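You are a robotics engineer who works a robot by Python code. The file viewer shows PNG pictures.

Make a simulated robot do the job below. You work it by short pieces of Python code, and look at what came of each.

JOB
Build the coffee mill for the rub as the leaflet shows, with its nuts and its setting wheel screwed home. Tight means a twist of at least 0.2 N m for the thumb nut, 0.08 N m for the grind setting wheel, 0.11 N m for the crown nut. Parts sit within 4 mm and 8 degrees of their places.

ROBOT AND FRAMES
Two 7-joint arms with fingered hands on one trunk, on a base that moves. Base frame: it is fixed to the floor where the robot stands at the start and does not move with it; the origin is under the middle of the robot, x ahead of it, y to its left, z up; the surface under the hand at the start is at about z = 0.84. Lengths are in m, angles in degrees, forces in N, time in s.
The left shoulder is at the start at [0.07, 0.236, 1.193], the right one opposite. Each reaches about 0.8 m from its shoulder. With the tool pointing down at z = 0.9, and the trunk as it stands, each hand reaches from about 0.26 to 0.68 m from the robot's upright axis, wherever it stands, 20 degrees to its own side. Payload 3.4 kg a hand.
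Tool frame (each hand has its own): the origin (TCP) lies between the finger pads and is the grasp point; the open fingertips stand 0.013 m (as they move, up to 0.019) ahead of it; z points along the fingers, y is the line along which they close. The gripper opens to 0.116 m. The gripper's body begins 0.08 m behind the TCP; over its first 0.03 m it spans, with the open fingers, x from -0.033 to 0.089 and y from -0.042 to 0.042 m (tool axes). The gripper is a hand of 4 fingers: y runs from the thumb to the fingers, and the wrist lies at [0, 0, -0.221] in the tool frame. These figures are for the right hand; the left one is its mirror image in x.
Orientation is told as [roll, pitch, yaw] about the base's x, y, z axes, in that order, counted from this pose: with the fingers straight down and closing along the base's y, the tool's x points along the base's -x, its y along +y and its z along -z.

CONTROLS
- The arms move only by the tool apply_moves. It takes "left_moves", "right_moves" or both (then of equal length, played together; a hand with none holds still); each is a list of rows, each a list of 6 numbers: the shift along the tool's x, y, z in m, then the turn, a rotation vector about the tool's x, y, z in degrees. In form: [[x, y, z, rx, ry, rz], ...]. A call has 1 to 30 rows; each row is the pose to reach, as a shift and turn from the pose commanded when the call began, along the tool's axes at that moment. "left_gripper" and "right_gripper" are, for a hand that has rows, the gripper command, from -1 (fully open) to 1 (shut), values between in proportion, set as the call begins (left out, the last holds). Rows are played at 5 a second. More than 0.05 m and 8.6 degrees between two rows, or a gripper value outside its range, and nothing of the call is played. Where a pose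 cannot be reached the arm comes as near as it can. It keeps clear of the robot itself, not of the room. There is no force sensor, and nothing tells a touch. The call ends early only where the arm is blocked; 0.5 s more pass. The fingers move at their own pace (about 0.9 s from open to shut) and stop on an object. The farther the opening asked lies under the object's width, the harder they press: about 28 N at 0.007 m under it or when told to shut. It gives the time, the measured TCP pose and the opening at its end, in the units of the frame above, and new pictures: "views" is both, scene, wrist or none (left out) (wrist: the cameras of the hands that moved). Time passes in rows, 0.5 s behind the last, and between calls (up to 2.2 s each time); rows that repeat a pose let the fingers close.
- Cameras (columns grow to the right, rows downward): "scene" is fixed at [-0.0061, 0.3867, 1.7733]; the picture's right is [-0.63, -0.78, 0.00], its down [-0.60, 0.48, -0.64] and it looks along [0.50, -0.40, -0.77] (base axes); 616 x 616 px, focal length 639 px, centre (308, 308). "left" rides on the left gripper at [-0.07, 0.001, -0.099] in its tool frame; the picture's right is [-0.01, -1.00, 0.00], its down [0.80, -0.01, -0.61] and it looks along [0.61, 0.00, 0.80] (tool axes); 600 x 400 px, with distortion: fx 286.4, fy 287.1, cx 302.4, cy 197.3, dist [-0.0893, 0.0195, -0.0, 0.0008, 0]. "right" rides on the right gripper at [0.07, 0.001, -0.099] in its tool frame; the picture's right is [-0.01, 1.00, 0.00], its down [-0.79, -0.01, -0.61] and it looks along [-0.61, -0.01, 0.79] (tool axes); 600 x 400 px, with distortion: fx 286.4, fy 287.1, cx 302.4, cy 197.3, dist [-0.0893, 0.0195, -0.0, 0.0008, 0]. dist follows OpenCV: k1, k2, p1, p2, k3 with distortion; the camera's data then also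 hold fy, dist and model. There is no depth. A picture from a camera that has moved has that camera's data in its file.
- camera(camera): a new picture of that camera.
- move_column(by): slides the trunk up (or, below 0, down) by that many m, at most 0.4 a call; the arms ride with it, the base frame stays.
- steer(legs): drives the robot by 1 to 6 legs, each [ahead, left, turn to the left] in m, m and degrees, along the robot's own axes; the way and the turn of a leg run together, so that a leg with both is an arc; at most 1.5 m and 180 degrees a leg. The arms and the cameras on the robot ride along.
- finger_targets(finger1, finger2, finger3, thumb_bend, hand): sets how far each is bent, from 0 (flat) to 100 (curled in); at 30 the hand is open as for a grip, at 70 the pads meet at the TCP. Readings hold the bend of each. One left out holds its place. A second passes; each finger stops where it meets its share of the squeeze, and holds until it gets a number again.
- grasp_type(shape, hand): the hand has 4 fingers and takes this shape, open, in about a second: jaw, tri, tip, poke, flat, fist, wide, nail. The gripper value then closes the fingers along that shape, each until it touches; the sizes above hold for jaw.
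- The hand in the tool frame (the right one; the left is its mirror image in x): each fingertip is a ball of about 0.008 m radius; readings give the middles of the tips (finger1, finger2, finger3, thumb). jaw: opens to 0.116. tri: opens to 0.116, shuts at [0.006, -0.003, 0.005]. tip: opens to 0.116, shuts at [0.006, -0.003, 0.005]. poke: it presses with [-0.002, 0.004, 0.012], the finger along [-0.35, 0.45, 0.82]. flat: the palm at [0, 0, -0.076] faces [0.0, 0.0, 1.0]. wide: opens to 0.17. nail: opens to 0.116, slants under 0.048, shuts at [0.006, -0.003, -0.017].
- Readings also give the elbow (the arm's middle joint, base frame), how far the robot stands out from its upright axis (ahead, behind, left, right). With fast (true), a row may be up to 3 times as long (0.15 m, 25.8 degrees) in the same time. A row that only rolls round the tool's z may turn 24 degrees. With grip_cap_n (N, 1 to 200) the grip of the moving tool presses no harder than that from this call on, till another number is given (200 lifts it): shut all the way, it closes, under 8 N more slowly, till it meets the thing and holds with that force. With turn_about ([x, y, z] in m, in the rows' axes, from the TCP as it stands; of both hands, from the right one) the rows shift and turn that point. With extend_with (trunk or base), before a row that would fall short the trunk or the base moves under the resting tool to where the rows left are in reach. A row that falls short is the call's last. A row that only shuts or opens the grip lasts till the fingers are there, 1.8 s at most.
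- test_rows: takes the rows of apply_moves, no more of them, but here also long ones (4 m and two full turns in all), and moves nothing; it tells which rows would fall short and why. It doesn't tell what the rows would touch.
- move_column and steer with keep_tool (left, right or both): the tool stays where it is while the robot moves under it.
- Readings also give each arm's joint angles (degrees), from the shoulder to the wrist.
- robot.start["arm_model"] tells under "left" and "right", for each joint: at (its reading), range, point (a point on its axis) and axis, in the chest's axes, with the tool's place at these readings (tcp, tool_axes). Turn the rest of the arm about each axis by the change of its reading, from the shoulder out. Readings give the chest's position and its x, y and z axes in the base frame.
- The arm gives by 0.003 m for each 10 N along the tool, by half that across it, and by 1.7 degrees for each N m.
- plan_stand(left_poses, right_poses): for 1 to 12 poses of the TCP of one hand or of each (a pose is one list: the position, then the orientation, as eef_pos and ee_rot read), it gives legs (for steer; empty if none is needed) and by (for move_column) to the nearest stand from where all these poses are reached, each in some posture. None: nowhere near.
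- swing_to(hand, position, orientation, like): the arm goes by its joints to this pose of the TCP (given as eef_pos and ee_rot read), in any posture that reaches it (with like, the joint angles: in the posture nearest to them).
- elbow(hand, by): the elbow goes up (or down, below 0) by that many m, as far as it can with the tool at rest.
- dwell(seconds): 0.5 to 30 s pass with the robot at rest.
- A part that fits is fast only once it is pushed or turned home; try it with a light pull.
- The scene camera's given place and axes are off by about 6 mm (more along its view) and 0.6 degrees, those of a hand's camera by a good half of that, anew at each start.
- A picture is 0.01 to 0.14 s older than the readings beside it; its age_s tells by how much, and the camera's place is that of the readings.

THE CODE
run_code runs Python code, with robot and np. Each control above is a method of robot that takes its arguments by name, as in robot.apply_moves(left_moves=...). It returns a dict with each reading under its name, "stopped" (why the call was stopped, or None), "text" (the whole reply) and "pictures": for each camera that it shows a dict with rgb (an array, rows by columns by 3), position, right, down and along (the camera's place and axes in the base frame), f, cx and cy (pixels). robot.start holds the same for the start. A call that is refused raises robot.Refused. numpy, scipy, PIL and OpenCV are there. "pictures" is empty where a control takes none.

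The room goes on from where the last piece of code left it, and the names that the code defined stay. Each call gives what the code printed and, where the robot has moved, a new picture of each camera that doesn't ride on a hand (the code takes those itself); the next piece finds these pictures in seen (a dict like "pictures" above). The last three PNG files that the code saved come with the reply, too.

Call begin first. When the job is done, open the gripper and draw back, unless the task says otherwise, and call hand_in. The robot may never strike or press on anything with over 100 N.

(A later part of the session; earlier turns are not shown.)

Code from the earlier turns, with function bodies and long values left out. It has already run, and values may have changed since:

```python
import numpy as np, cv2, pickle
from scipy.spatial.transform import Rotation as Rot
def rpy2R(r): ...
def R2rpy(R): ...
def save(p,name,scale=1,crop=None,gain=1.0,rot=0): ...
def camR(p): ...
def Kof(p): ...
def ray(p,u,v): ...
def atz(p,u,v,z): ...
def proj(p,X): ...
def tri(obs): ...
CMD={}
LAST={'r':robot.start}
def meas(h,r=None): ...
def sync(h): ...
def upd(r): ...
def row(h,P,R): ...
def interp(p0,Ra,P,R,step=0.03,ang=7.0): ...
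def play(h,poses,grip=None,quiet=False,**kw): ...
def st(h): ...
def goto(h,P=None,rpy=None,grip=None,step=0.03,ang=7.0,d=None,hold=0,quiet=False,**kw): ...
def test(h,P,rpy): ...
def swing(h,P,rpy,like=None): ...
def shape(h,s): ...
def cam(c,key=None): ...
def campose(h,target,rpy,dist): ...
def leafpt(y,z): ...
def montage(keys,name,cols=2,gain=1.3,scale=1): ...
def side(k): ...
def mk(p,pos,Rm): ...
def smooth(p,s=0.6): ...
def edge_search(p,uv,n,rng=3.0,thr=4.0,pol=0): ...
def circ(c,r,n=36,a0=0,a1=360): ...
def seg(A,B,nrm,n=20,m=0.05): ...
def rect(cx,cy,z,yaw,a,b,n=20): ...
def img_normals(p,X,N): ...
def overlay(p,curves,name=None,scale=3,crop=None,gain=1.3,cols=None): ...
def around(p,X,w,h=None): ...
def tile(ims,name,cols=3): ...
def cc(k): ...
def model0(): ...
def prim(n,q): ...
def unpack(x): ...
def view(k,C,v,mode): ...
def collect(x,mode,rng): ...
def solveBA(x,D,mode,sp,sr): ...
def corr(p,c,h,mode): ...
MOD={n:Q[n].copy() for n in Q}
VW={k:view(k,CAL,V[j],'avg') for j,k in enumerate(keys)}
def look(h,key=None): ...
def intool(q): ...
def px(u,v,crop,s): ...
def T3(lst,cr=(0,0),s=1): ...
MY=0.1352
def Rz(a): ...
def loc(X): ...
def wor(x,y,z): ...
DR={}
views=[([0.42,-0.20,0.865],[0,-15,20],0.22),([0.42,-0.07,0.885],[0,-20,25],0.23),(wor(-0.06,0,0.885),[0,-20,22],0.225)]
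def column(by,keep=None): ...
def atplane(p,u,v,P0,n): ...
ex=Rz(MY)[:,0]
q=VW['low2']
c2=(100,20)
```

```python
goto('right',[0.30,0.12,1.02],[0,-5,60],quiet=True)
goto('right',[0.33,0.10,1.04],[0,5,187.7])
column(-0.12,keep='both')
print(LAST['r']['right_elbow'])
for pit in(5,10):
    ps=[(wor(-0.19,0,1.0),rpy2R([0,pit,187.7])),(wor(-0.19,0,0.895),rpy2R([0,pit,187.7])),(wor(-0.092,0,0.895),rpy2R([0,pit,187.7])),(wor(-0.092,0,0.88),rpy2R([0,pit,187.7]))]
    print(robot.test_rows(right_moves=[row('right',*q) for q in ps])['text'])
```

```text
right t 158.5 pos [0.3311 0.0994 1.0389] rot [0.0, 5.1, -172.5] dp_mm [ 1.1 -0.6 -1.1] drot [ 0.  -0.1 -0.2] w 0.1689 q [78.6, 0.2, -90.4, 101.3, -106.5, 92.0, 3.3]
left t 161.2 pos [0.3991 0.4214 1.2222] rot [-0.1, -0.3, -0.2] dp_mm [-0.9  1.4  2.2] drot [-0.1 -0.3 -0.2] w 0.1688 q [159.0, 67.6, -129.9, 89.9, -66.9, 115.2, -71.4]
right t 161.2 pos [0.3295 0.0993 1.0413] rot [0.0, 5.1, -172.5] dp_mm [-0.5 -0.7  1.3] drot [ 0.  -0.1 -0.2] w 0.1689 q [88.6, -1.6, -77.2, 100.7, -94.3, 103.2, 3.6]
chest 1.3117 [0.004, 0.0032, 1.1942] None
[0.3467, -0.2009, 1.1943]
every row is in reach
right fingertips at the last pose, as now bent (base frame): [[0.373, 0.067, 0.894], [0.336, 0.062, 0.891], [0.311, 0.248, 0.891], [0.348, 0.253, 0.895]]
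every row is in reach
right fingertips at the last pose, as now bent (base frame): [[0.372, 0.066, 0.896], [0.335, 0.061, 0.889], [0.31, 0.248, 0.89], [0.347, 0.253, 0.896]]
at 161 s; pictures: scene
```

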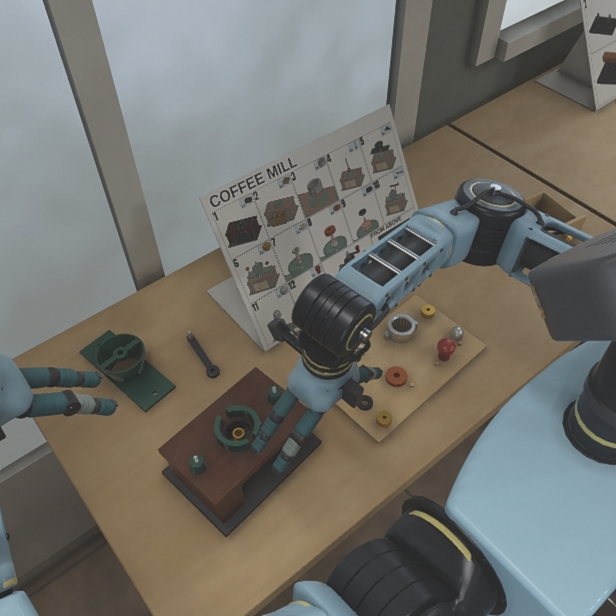

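```python
goto('left',[0.42,0.42,1.08],[0,10,60],quiet=True)
goto('right',[0.40,0.08,1.04],[0,0,90],quiet=True)
P=campose('left',[0.40,0.10,1.085],[0,35,90],0.30); print(P)
r=test('left',P,[0,35,90])
goto('left',P,[0,35,90])
shape('right','jaw')
ims=[]
for g in(-1,0,0.55):
    goto('right',grip=g,hold=1,quiet=True)
    q=look('left','hp%d'%len(ims)); qr=look('right'); tp,tR=qr['T']; q['other']=(tp,tR)
    tips=np.array(LAST['r']['right_fingertips'])@tR.T+tp
    grid=np.array([[0.019*0-0.019,y,z] for y in np.arange(-0.08,0.081,0.01) for z in np.arange(-0.12,0.021,0.01)])@tR.T+tp
    ims.append(overlay(q,[grid,tips],None,scale=3,crop=(180,60,420,300),gain=1.5,cols=['yellow','red']))
    print(LAST['r']['right_fingertips'])
tile(ims,'a.png',2)
```

```text
[0.401  0.2717 1.1332]
every row is in reach
left fingertips at the last pose, as now bent (base frame): [[0.306, 0.296, 1.134], [0.306, 0.264, 1.156], [0.491, 0.263, 1.155], [0.494, 0.295, 1.134]]
left t 168.4 pos [0.401  0.2725 1.1358] rot [-0.3, 34.9, 89.8] dp_mm [0.  0.8 2.6] drot [ 0.1 -0.2 -0. ] w 0.1688 q [136.6, 81.7, -118.2, 108.5, -47.6, 87.8, 30.1]
[[0.0186, 0.0661, 0.0045], [-0.0189, 0.0658, 0.0045], [-0.0183, -0.0659, 0.0057], [0.0194, -0.0664, 0.0042]]
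[[0.0193, 0.0368, 0.0049], [-0.0193, 0.0368, 0.0058], [-0.0187, -0.0363, 0.0052], [0.0188, -0.037, 0.0041]]
[[0.0188, 0.0206, 0.0038], [-0.0193, 0.0201, 0.0044], [-0.0191, -0.0206, 0.0041], [0.0191, -0.0207, 0.0055]]
at 173 s; pictures: scene, a.png
```

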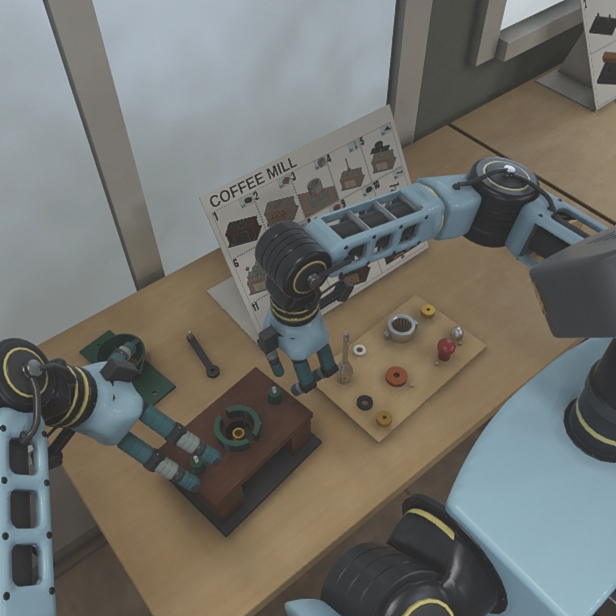

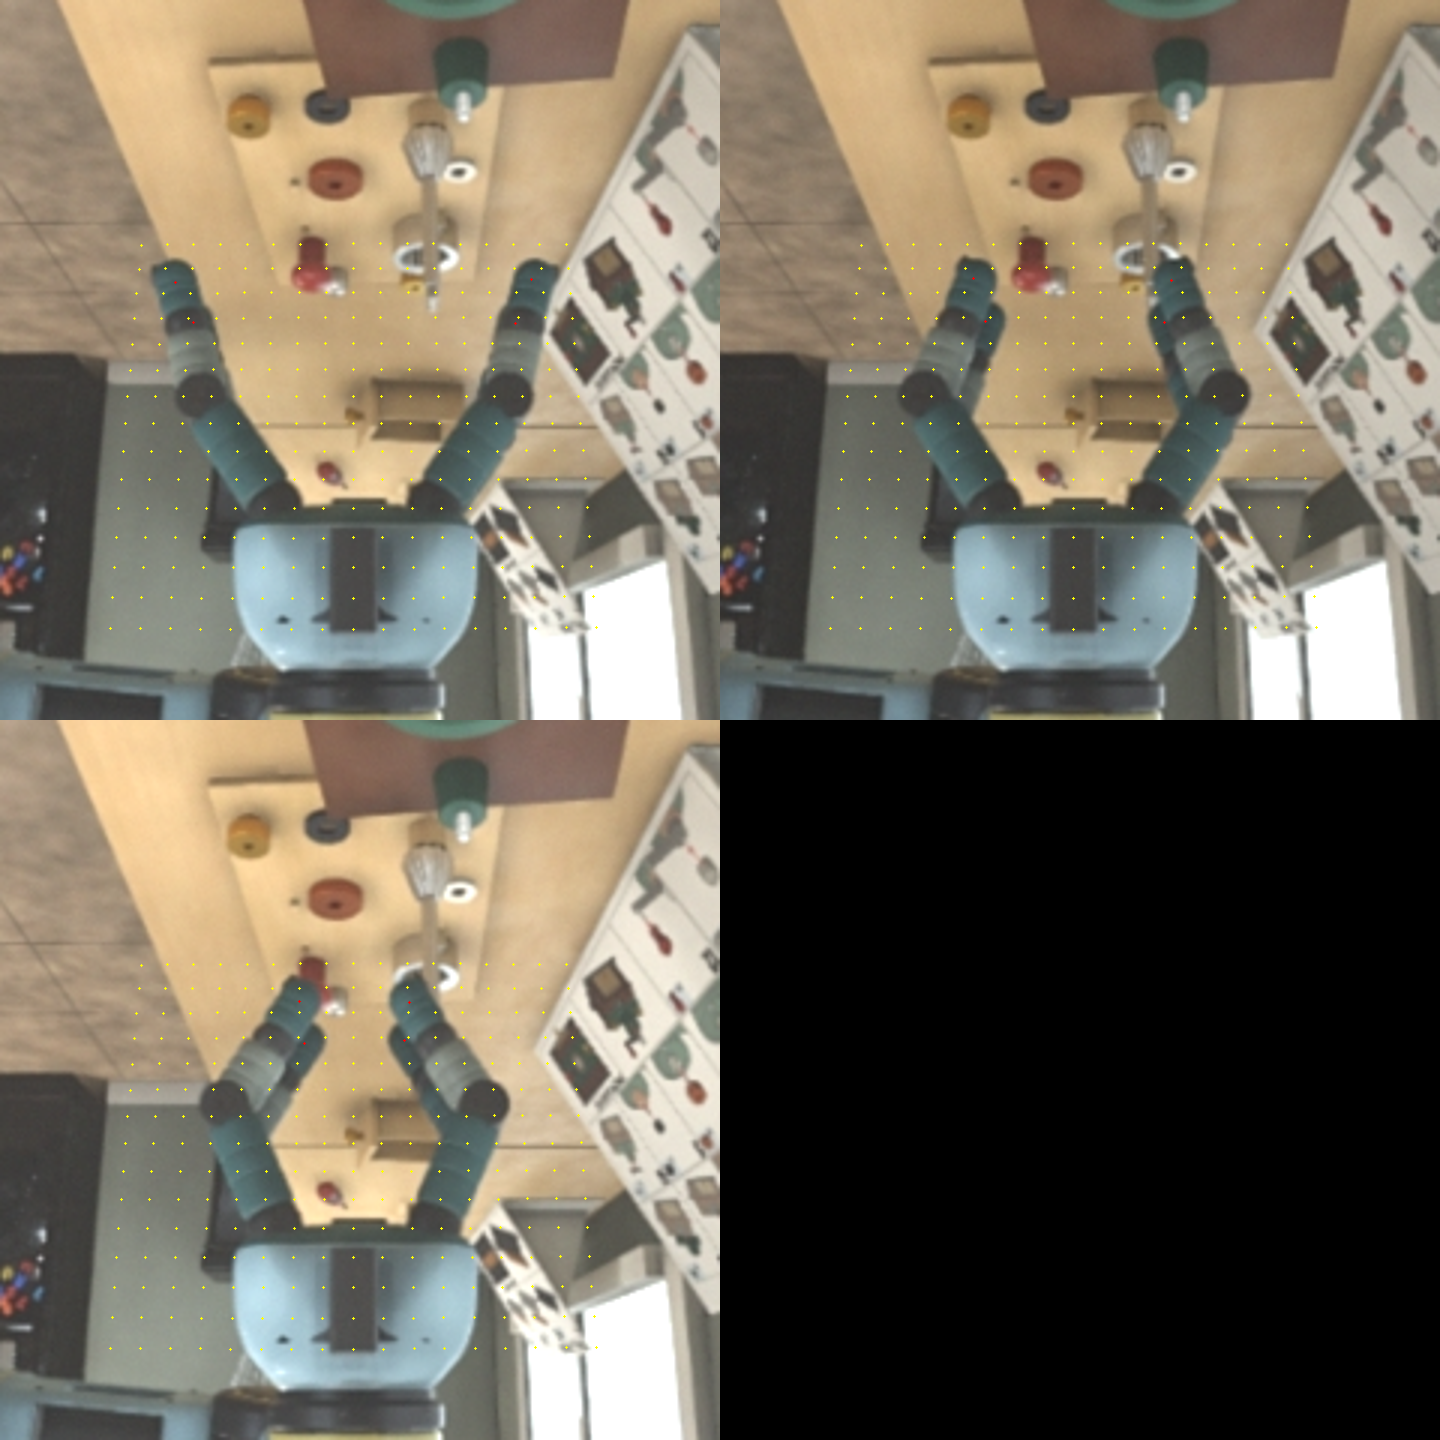

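```python
lib4=r'''
def asR(r): return r if np.shape(r)==(3,3) else rpy2R(r)
def err(h,P,R,T=None):
    tp,tR=T or look(h)['T']
    return np.array(P)-tp, Rot.from_matrix(asR(R)@tR.T).as_rotvec(degrees=True)
def fine(h,P,R,tol=0.0007,atol=0.2,n=4,axes=(1,1,1),gain=1.0,**kw):
    for i in range(n+1):
        dp,dr=err(h,P,R); dp=dp*np.array(axes)
        print('  fine',h,'err mm',np.round(dp*1000,1),'deg',np.round(dr,2))
        if (np.abs(dp).max()<tol and np.abs(dr).max()<atol) or i==n: break
        if np.linalg.norm(dp)>0.012: print('too far'); LAST['bad']=True; break
        goto(h,CMD[h][0]+gain*dp,Rot.from_rotvec(gain*dr,degrees=True).as_matrix()@CMD[h][1],quiet=True,hold=1,**kw)
def hand(h):
    r=LAST['r']; print(' ',h,'w',r[h+'_grip_width'],'bend',r[h+'_bend'],'tips mm',np.round(np.array(r[h+'_fingertips'])*1000,1).tolist())
def gw(w): return float(np.clip(1-2*w/0.116,-1,1))
'''
open('lib4.py','w').write(lib4); exec(lib4)
goto('right',grip=-1,quiet=True)
goto('left',[0.38,0.38,1.06],[0,10,100],quiet=True)
goto('left',[0.36,0.37,1.0],[0,10,100])
goto('right',[0.42,-0.25,1.05],[0,5,150],quiet=True)
dy=np.radians(-9.1); dex=Rz(dy)[:,0]; D0=np.array([0.4145,-0.6133,0])
Rg=rpy2R([0,5,180-9.1])
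Pg=D0+dex*(-0.0052)+[0,0,0.8752]-Rg@[0,0,0.005]
print(Pg,[Pg+Rg@[sx,0,0.005] for sx in(0.019,-0.019)])
goto('right',Pg+[0,0,0.10],Rg)
goto('right',Pg+[0,0,0.045],Rg)
fine('right',Pg+[0,0,0.045],Rg)
q=look('right','dg0')
overlay(q,[np.array(list(DR.values()))],'a.png',2,gain=1.5)
```

```text
left t 176.6 pos [0.3587 0.3703 1.0029] rot [0.0, 10.3, 99.7] dp_mm [-1.3  0.3  2.9] drot [-0.3 -0.1 -0.3] w 0.1688 q [127.3, 98.4, -119.9, 122.5, -82.4, 92.7, 35.9]
[ 0.4089 -0.6124  0.8802] [array([ 0.4281, -0.6155,  0.8769]), array([ 0.3907, -0.6095,  0.8735])]
right t 183.2 pos [ 0.4081 -0.6126  0.9776] rot [-0.1, 5.1, 170.5] dp_mm [-0.8 -0.2 -2.6] drot [ 0.1 -0.1 -0.4] w 0.1152 q [74.8, 90.0, -74.3, 76.4, -89.6, 85.3, -94.2]
right t 184.1 pos [ 0.4076 -0.6133  0.9234] rot [-0.2, 5.1, 170.5] dp_mm [-1.3 -0.9 -1.8] drot [ 0.2 -0.1 -0.4] w 0.1152 q [68.9, 88.9, -78.2, 75.1, -87.4, 75.8, -94.7]
  fine right err mm [0.6 0.5 1.6] deg [-0.14  0.13  0.36]
  fine right err mm [-1.   0.1  1.5] deg [-0.05  0.07 -0.1 ]
  fine right err mm [ 1.4 -0.3 -0.6] deg [-0.03  0.13 -0.09]
  fine right err mm [-1.6  0.7  0.5] deg [ 0.26 -0.31 -0.15]
  fine right err mm [ 0.4 -0.7 -0.3] deg [-0.17 -0.05 -0.13]
at 186 s; pictures: scene, a.png
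```

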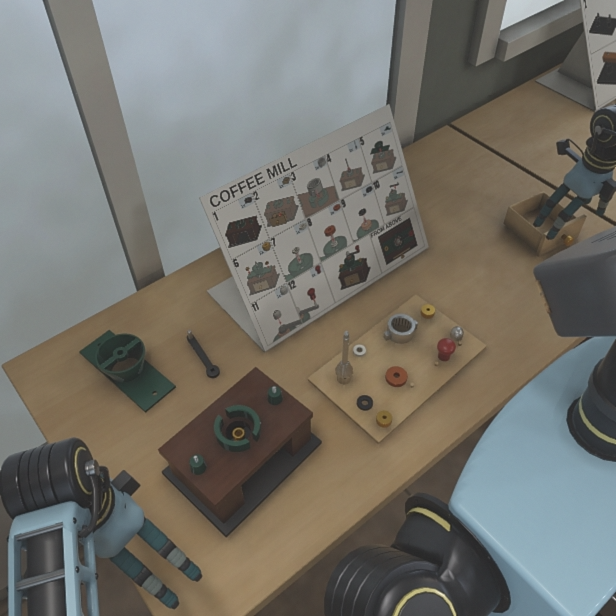

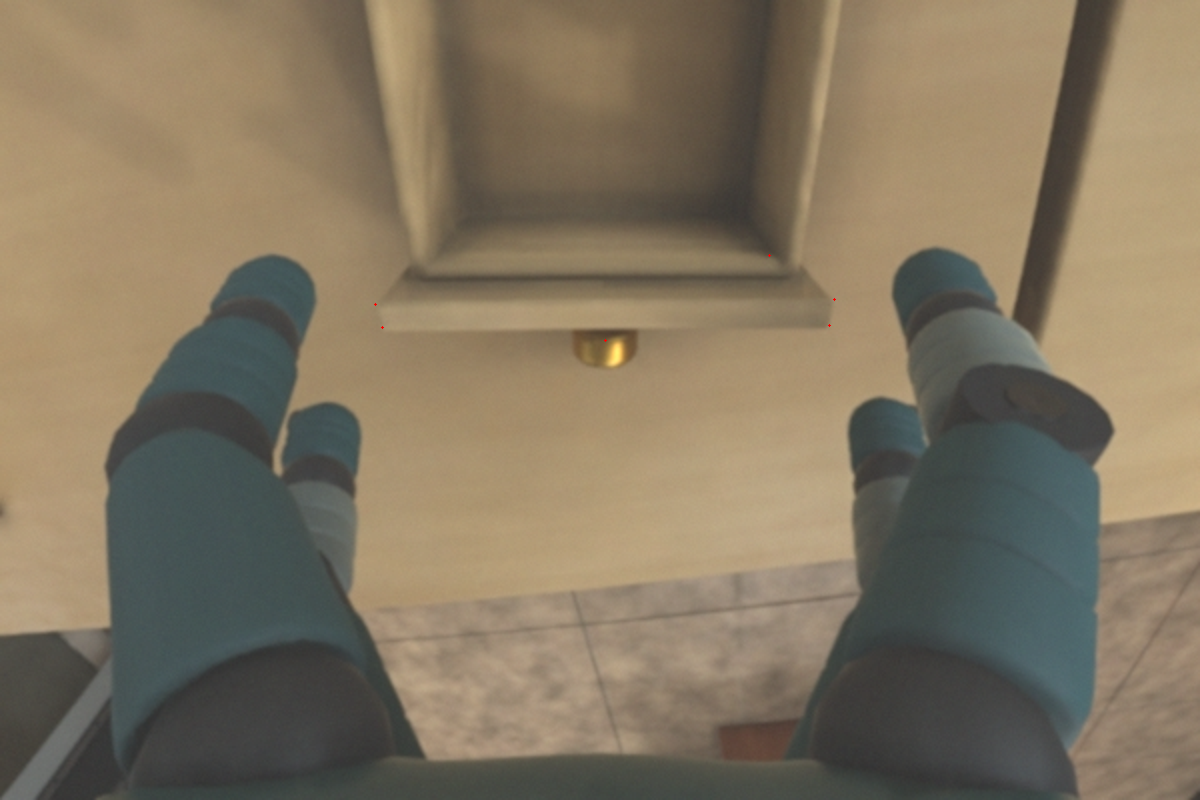

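```python
goto('right',d=[0,0,-0.045],step=0.012,hold=1)
r=goto('right',grip=1,hold=6,grip_cap_n=16); hand('right')
q=look('right','dg1')
overlay(q,[np.array(list(DR.values()))],'a.png',2,gain=1.5)
```

```text
right t 187.8 pos [ 0.4083 -0.6111  0.8801] rot [-0.2, 4.9, 171.0] dp_mm [-0.1  0.3 -3. ] drot [0.2 0.  0.1] w 0.1152 q [64.5, 86.8, -80.6, 73.0, -85.9, 69.3, -95.6]
right t 190.4 pos [ 0.4084 -0.6112  0.8802] rot [-0.2, 4.9, 171.0] dp_mm [ 0.   0.2 -2.9] drot [0.2 0.  0.1] w 0.0823 q [64.5, 86.8, -80.6, 73.0, -85.9, 69.3, -95.6]
  right w 0.0823 bend [34.0, 53.0, 53.0, 37.0] tips mm [[19.7, 59.8, 3.2], [-18.5, 33.3, 4.1], [-19.3, -32.6, 3.5], [19.8, -56.7, 4.1]]
at 191 s; pictures: scene, a.png
```

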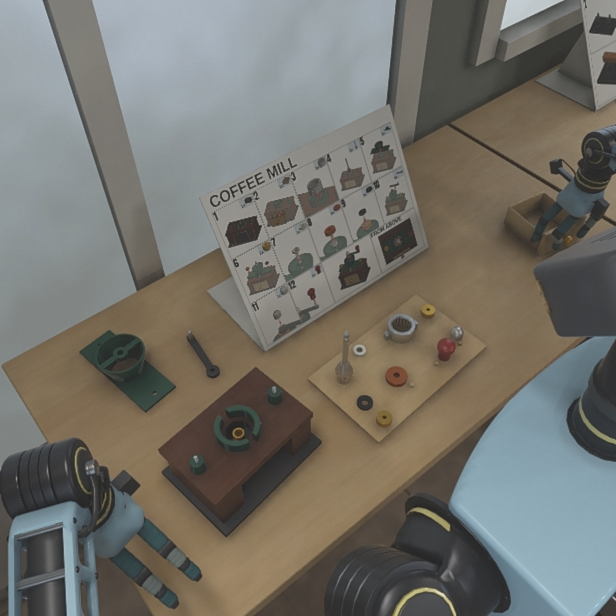

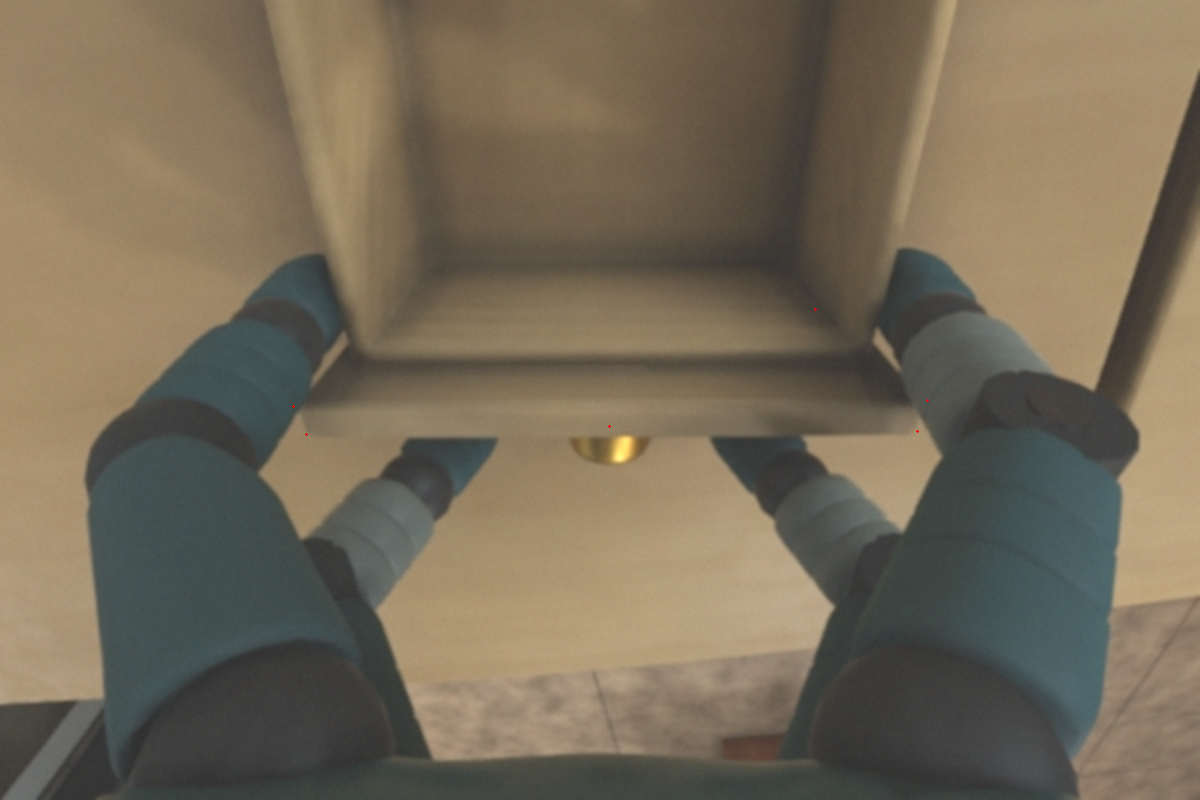

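```python
r=upd(robot.finger_targets(finger2=70,finger3=70,hand='right')); hand('right')
r=upd(robot.dwell(seconds=1.0)); hand('right')
q=look('right','dg2')
overlay(q,[np.array(list(DR.values()))],'a.png',2,gain=1.5)
```

```text
right w 0.1017 bend [34.0, 63.0, 65.0, 37.0] tips mm [[19.7, 60.1, 5.7], [-19.0, 17.2, 7.1], [-19.7, -13.9, 6.9], [19.8, -56.7, 4.1]]
  right w 0.1017 bend [34.0, 63.0, 65.0, 37.0] tips mm [[19.7, 60.1, 5.7], [-19.0, 17.2, 7.1], [-19.7, -13.9, 6.9], [19.8, -56.7, 4.1]]
at 194 s; pictures: scene, a.png
```

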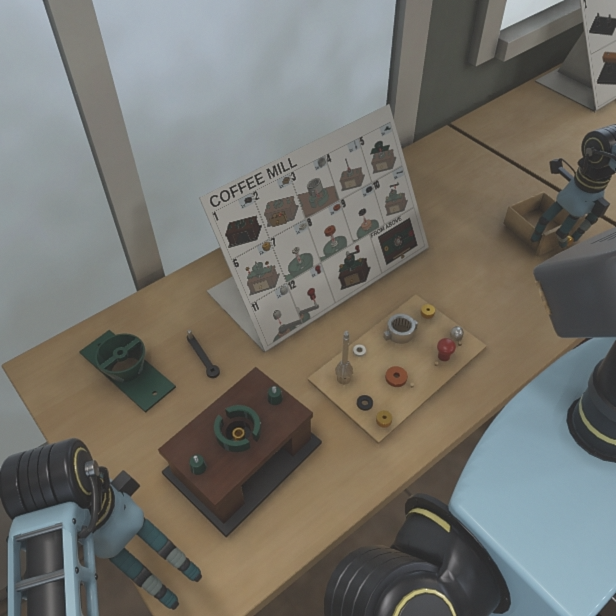

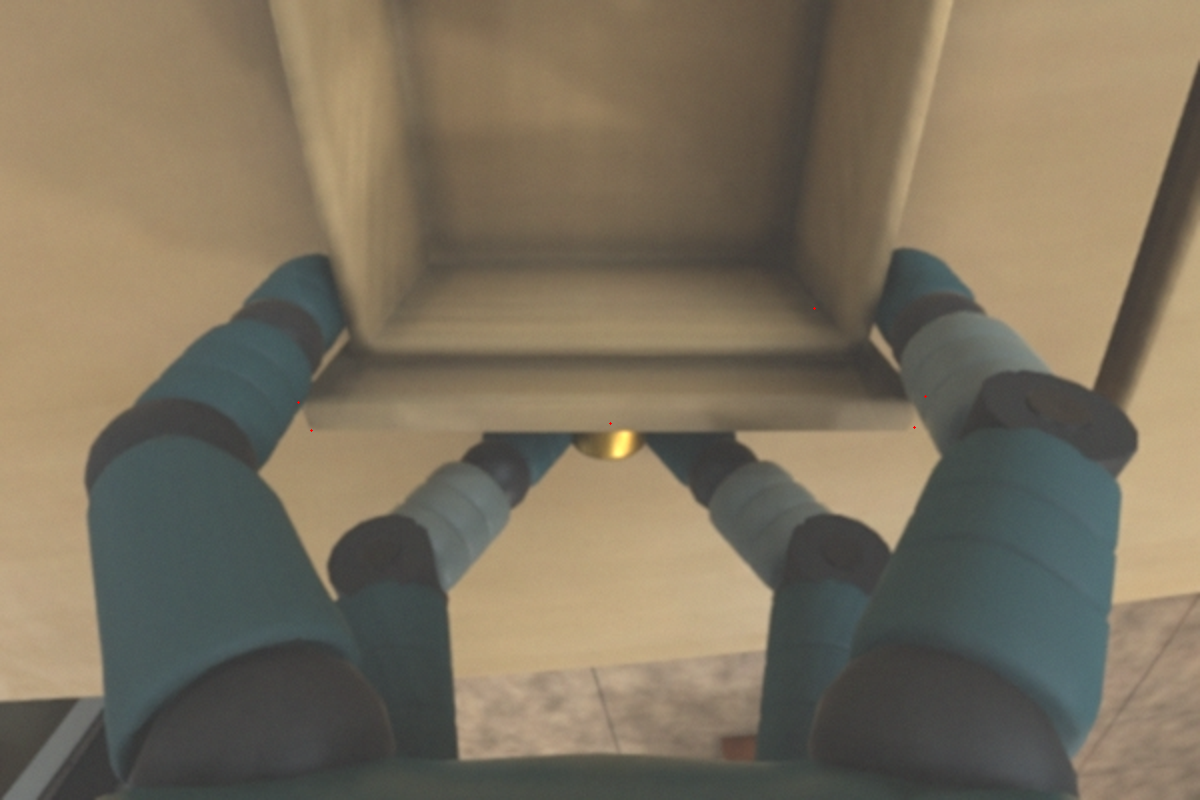

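```python
q0=VW['dg2']; tp,tR=q0['T']
DRt={n:tR.T@(X-tp) for n,X in DR.items()}
Dp=tR.T@(D0+[0,0,0.887]-tp); DRm=tR.T@Rz(dy); print(Dp,tp)
goto('right',d=[0,0,0.03],step=0.008,hold=1); hand('right')
q=look('right','dg3')
overlay(intool(q),[np.array(list(DRt.values()))],'a.png',2,gain=1.5)
```

```text
[ 0.0071  0.0019 -0.0049] [ 0.4083 -0.6104  0.8816]
right t 194.8 pos [ 0.4082 -0.6108  0.9125] rot [-0.2, 5.0, 171.0] dp_mm [-0.2  0.6 -0.6] drot [ 0.2 -0.1  0.1] w 0.1018 q [66.7, 88.4, -77.8, 75.0, -87.1, 74.1, -94.9]
  right w 0.1018 bend [34.0, 66.0, 68.0, 37.0] tips mm [[19.7, 60.1, 5.7], [-18.6, 12.8, 5.8], [-19.4, -9.9, 6.0], [19.8, -56.7, 4.1]]
at 195 s; pictures: scene, a.png
```

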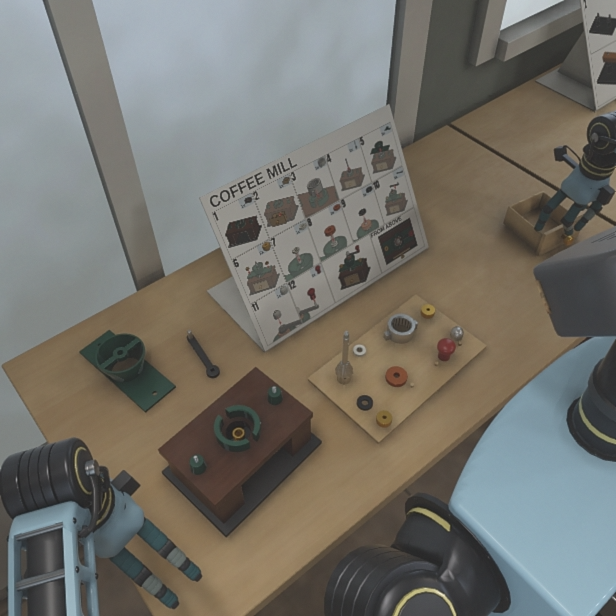

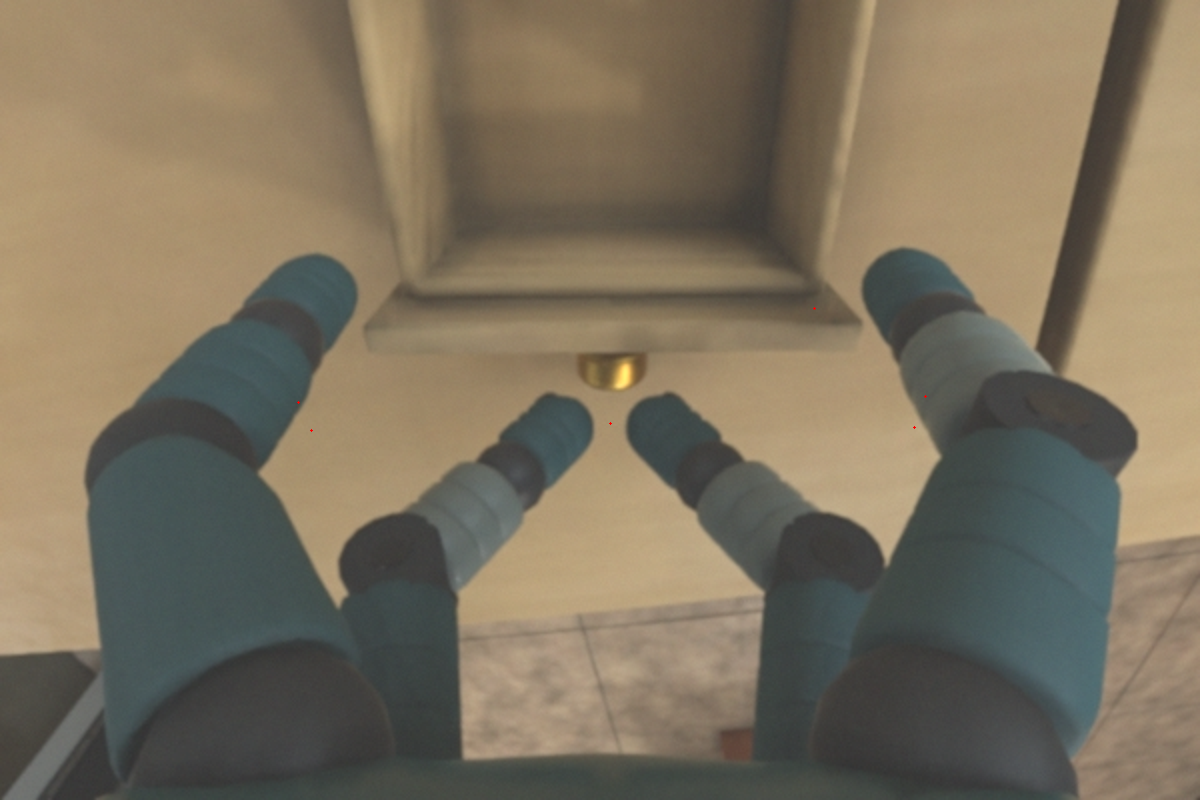

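```python
goto('right',grip=-1,hold=1,quiet=True)
goto('right',d=[0,-0.001,-0.033],step=0.011,hold=1)
r=upd(robot.finger_targets(finger1=33,finger2=58,finger3=58,thumb_bend=33,hand='right')); hand('right')
r=upd(robot.finger_targets(finger1=60,finger2=80,finger3=80,thumb_bend=60,hand='right')); hand('right')
r=upd(robot.dwell(seconds=1.0)); hand('right'); st('right')
q=look('right','dg2')
overlay(q,[np.array(list(DR.values()))],'a.png',2,gain=1.5)
tp,tR=q['T']
DRt={n:tR.T@(X-tp) for n,X in DR.items()}
Dp=tR.T@(D0+[0,0,0.887]-tp); DRm=tR.T@Rz(dy); print(Dp,tp)
goto('right',d=[0,0,0.015],step=0.005,hold=1); hand('right')
q=look('right','dg3')
overlay(intool(q),[np.array(list(DRt.values()))],'b.png',2,gain=1.5)
```

```text
right t 197.1 pos [ 0.4083 -0.6119  0.8802] rot [-0.2, 4.9, 171.0] dp_mm [-0.1  0.5  0.1] drot [0.2 0.  0.1] w 0.1151 q [63.4, 86.6, -79.7, 72.6, -85.8, 69.1, -95.9]
  right w 0.1088 bend [33.0, 45.0, 46.0, 33.0] tips mm [[19.2, 62.2, 5.4], [-18.8, 43.3, 8.8], [-18.3, -42.2, 9.1], [19.0, -62.4, 4.7]]
  right w 0.0974 bend [31.0, 59.0, 65.0, 38.0] tips mm [[19.1, 64.5, 3.4], [-18.4, 21.6, 7.4], [-19.2, -15.2, 7.2], [19.3, -46.8, 7.5]]
  right w 0.0985 bend [28.0, 58.0, 71.0, 39.0] tips mm [[19.1, 67.8, 1.4], [-18.1, 23.5, 8.0], [-18.9, -5.8, 3.3], [18.4, -44.8, 7.6]]
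right t 200.6 pos [ 0.4085 -0.6116  0.8799] rot [-0.3, 5.0, 171.0] dp_mm [ 0.1  0.8 -0.2] drot [ 0.3 -0.1  0.1] w 0.0985 q [63.4, 86.6, -79.7, 72.5, -85.6, 69.0, -96.1]
[ 0.0065  0.0005 -0.0071] [ 0.4087 -0.6119  0.8794]
right t 201.7 pos [ 0.4079 -0.6131  0.893 ] rot [-0.2, 4.9, 171.0] dp_mm [-0.5 -0.7 -2.1] drot [0.2 0.  0.1] w 0.0984 q [64.5, 87.4, -78.4, 73.2, -86.3, 71.5, -95.9]
  right w 0.0984 bend [28.0, 58.0, 71.0, 39.0] tips mm [[19.1, 67.8, 1.4], [-18.1, 23.5, 8.0], [-18.9, -5.8, 3.3], [18.4, -44.8, 7.6]]
at 202 s; pictures: scene, a.png, b.png
```

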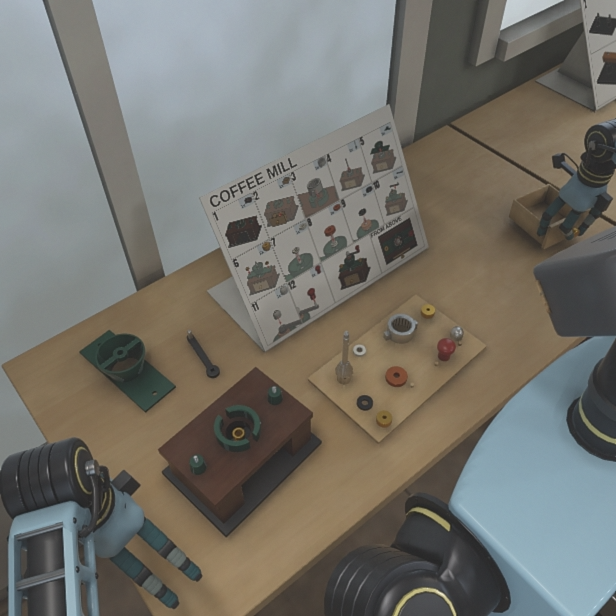

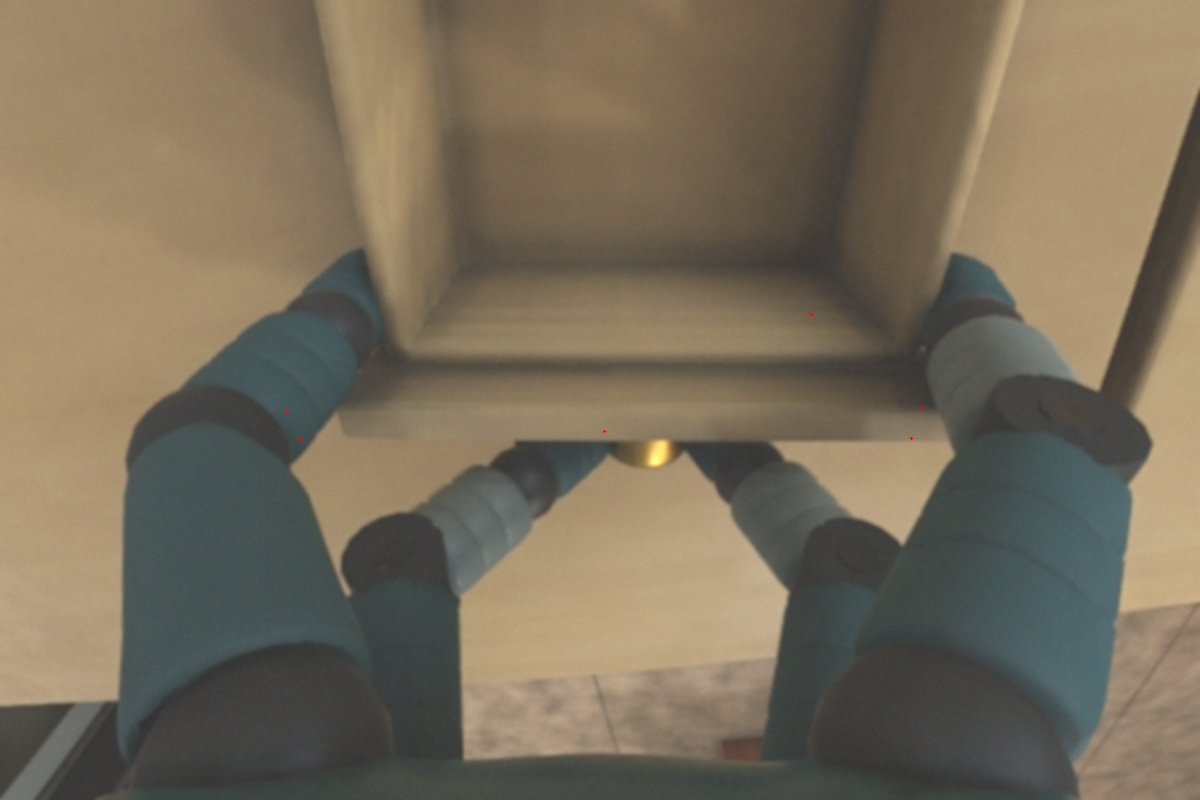

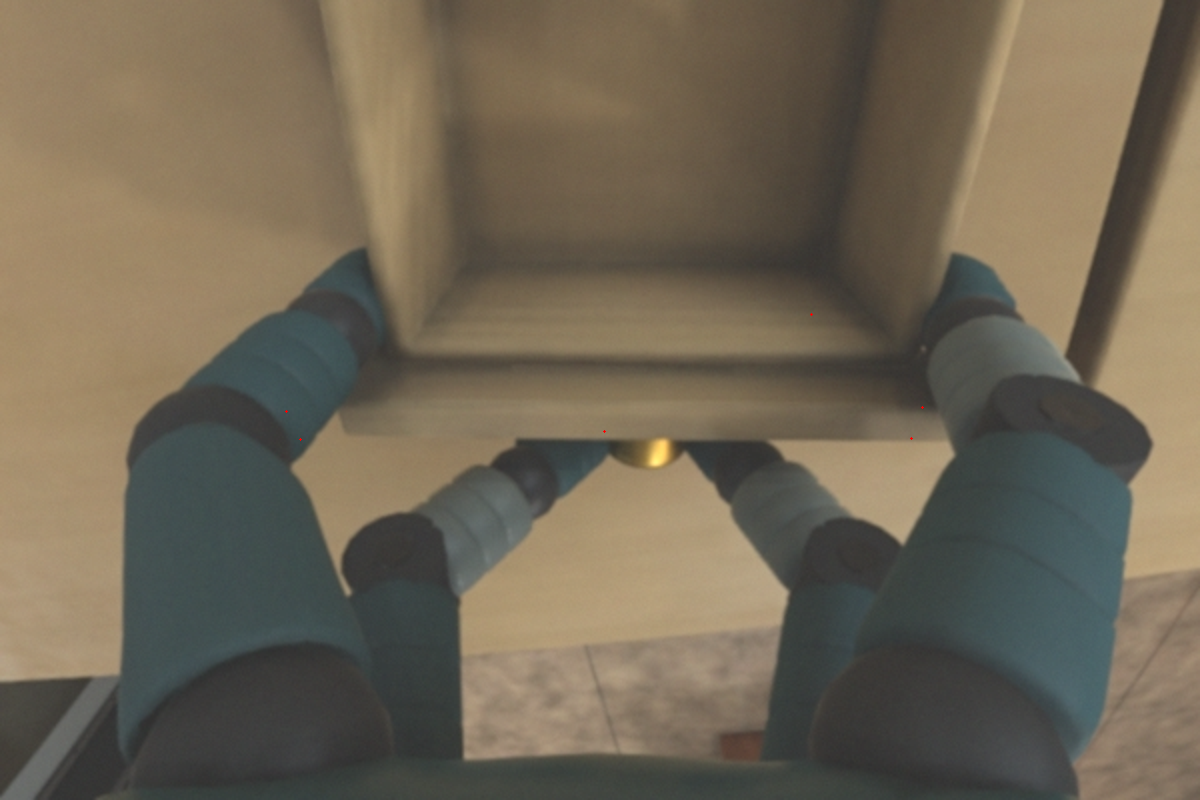

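```python
goto('right',d=[0,0,0.15],step=0.025,quiet=True)
Ri=rpy2R([0,5,180+np.degrees(MY)])
goto('right',[0.38,-0.2,1.05],Ri,step=0.03,quiet=True)
goto('right',wor(-0.15,-0.05,1.04),Ri,step=0.025,quiet=True)
goto('right',wor(-0.195,0.008,1.02),Ri,step=0.02,quiet=True)
if not LAST.get('bad'): goto('right',wor(-0.195,0.008,0.915),Ri,step=0.015,hold=2)
hand('right')
q=look('right','dg4'); ql=look('left','dg4l')
save(q,'a.png',2,gain=1.5); save(ql,'b.png',2,gain=1.4)
```

```text
right t 214.7 pos [0.2387 0.1512 0.9138] rot [-0.2, 5.1, -172.5] dp_mm [-0.9 -0.1 -1.2] drot [ 0.2 -0.1 -0.2] w 0.098 q [85.8, -15.1, -98.6, 100.6, -100.4, 84.8, 19.3]
  right w 0.098 bend [28.0, 58.0, 72.0, 39.0] tips mm [[19.1, 67.8, 1.4], [-18.1, 23.5, 8.0], [-19.3, -6.4, 3.4], [18.4, -44.8, 7.6]]
at 215 s; pictures: scene, a.png, b.png
```

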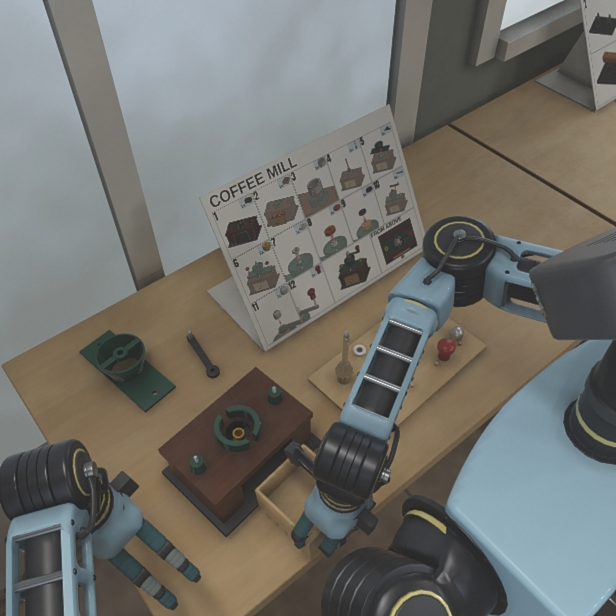

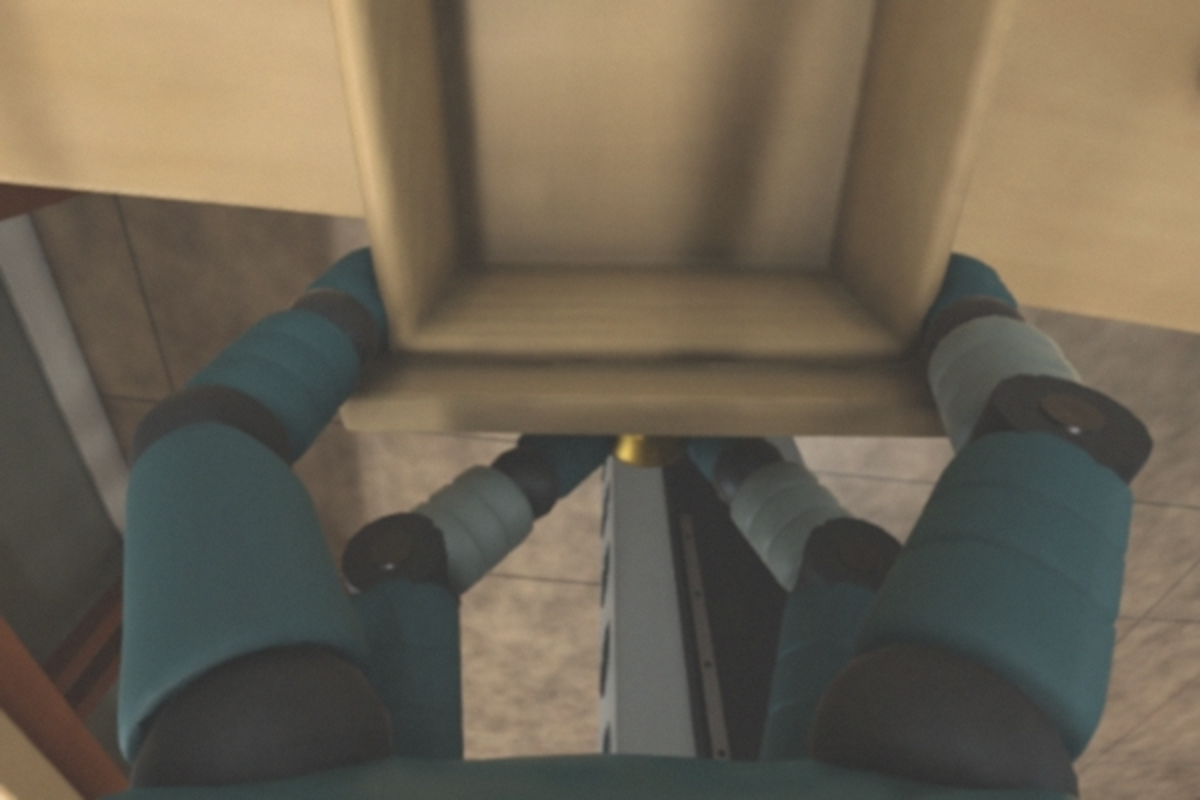

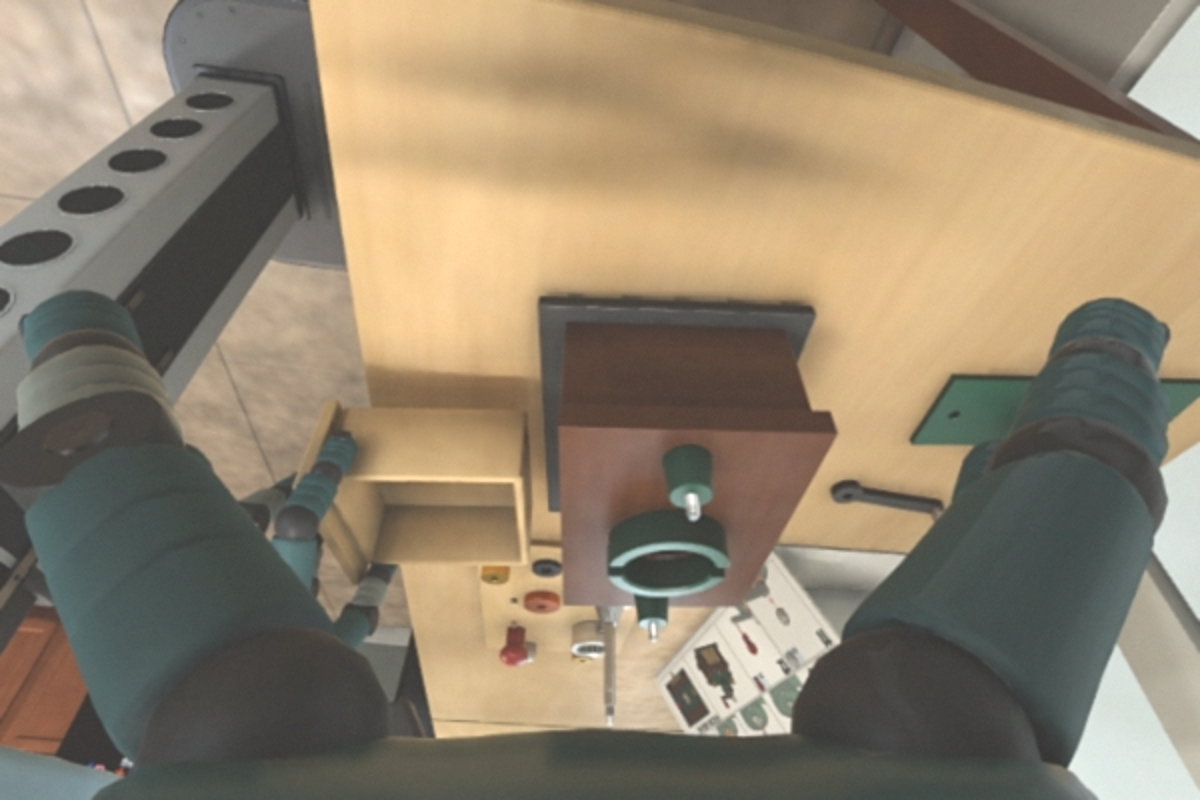

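```python
def line(A,B,n=25): return np.linspace(A,B,n)
def drawer_edges():
    L,W,H=0.1055,0.0493,0.044
    E=[line([0,W,0],[L,W,0]),line([0,-W,0],[L,-W,0]),line([L,W,0],[L,-W,0]),line([0,W,-H],[L,W,-H]),line([L,W,0],[L,W,-H]),
       line([-0.0067,0.0555,0.013],[-0.0067,-0.0555,0.013]),line([0,0.0555,0.013],[0,-0.0555,0.013]),line([-0.0067,0.0555,0.013],[-0.0067,0.0555,-H]),line([0,0.0555,0.013],[0,0.0555,-H])]
    return np.vstack(E)
q=VW['dg4']; ql=VW['dg4l']; tp,tR=q['T']
Pd=tp+tR@(Dp+[0,0.009,0]); Rd=tR@DRm
X=drawer_edges()@Rd.T+Pd
print(loc(Pd),Rot.from_matrix(Rz(MY).T@Rd).as_euler('xyz',degrees=True))
overlay(q,[X],'a.png',3,crop=(140,0,540,260),gain=1.4)
overlay(ql,[X,rect(*MOD['mill'])[0]],'b.png',6,crop=(130,180,330,320),gain=1.2)
```

```text
[-0.1898 -0.0018  0.922 ] [-0.1593 -0.0629 -0.4024]
at 215 s; pictures: a.png, b.png
```

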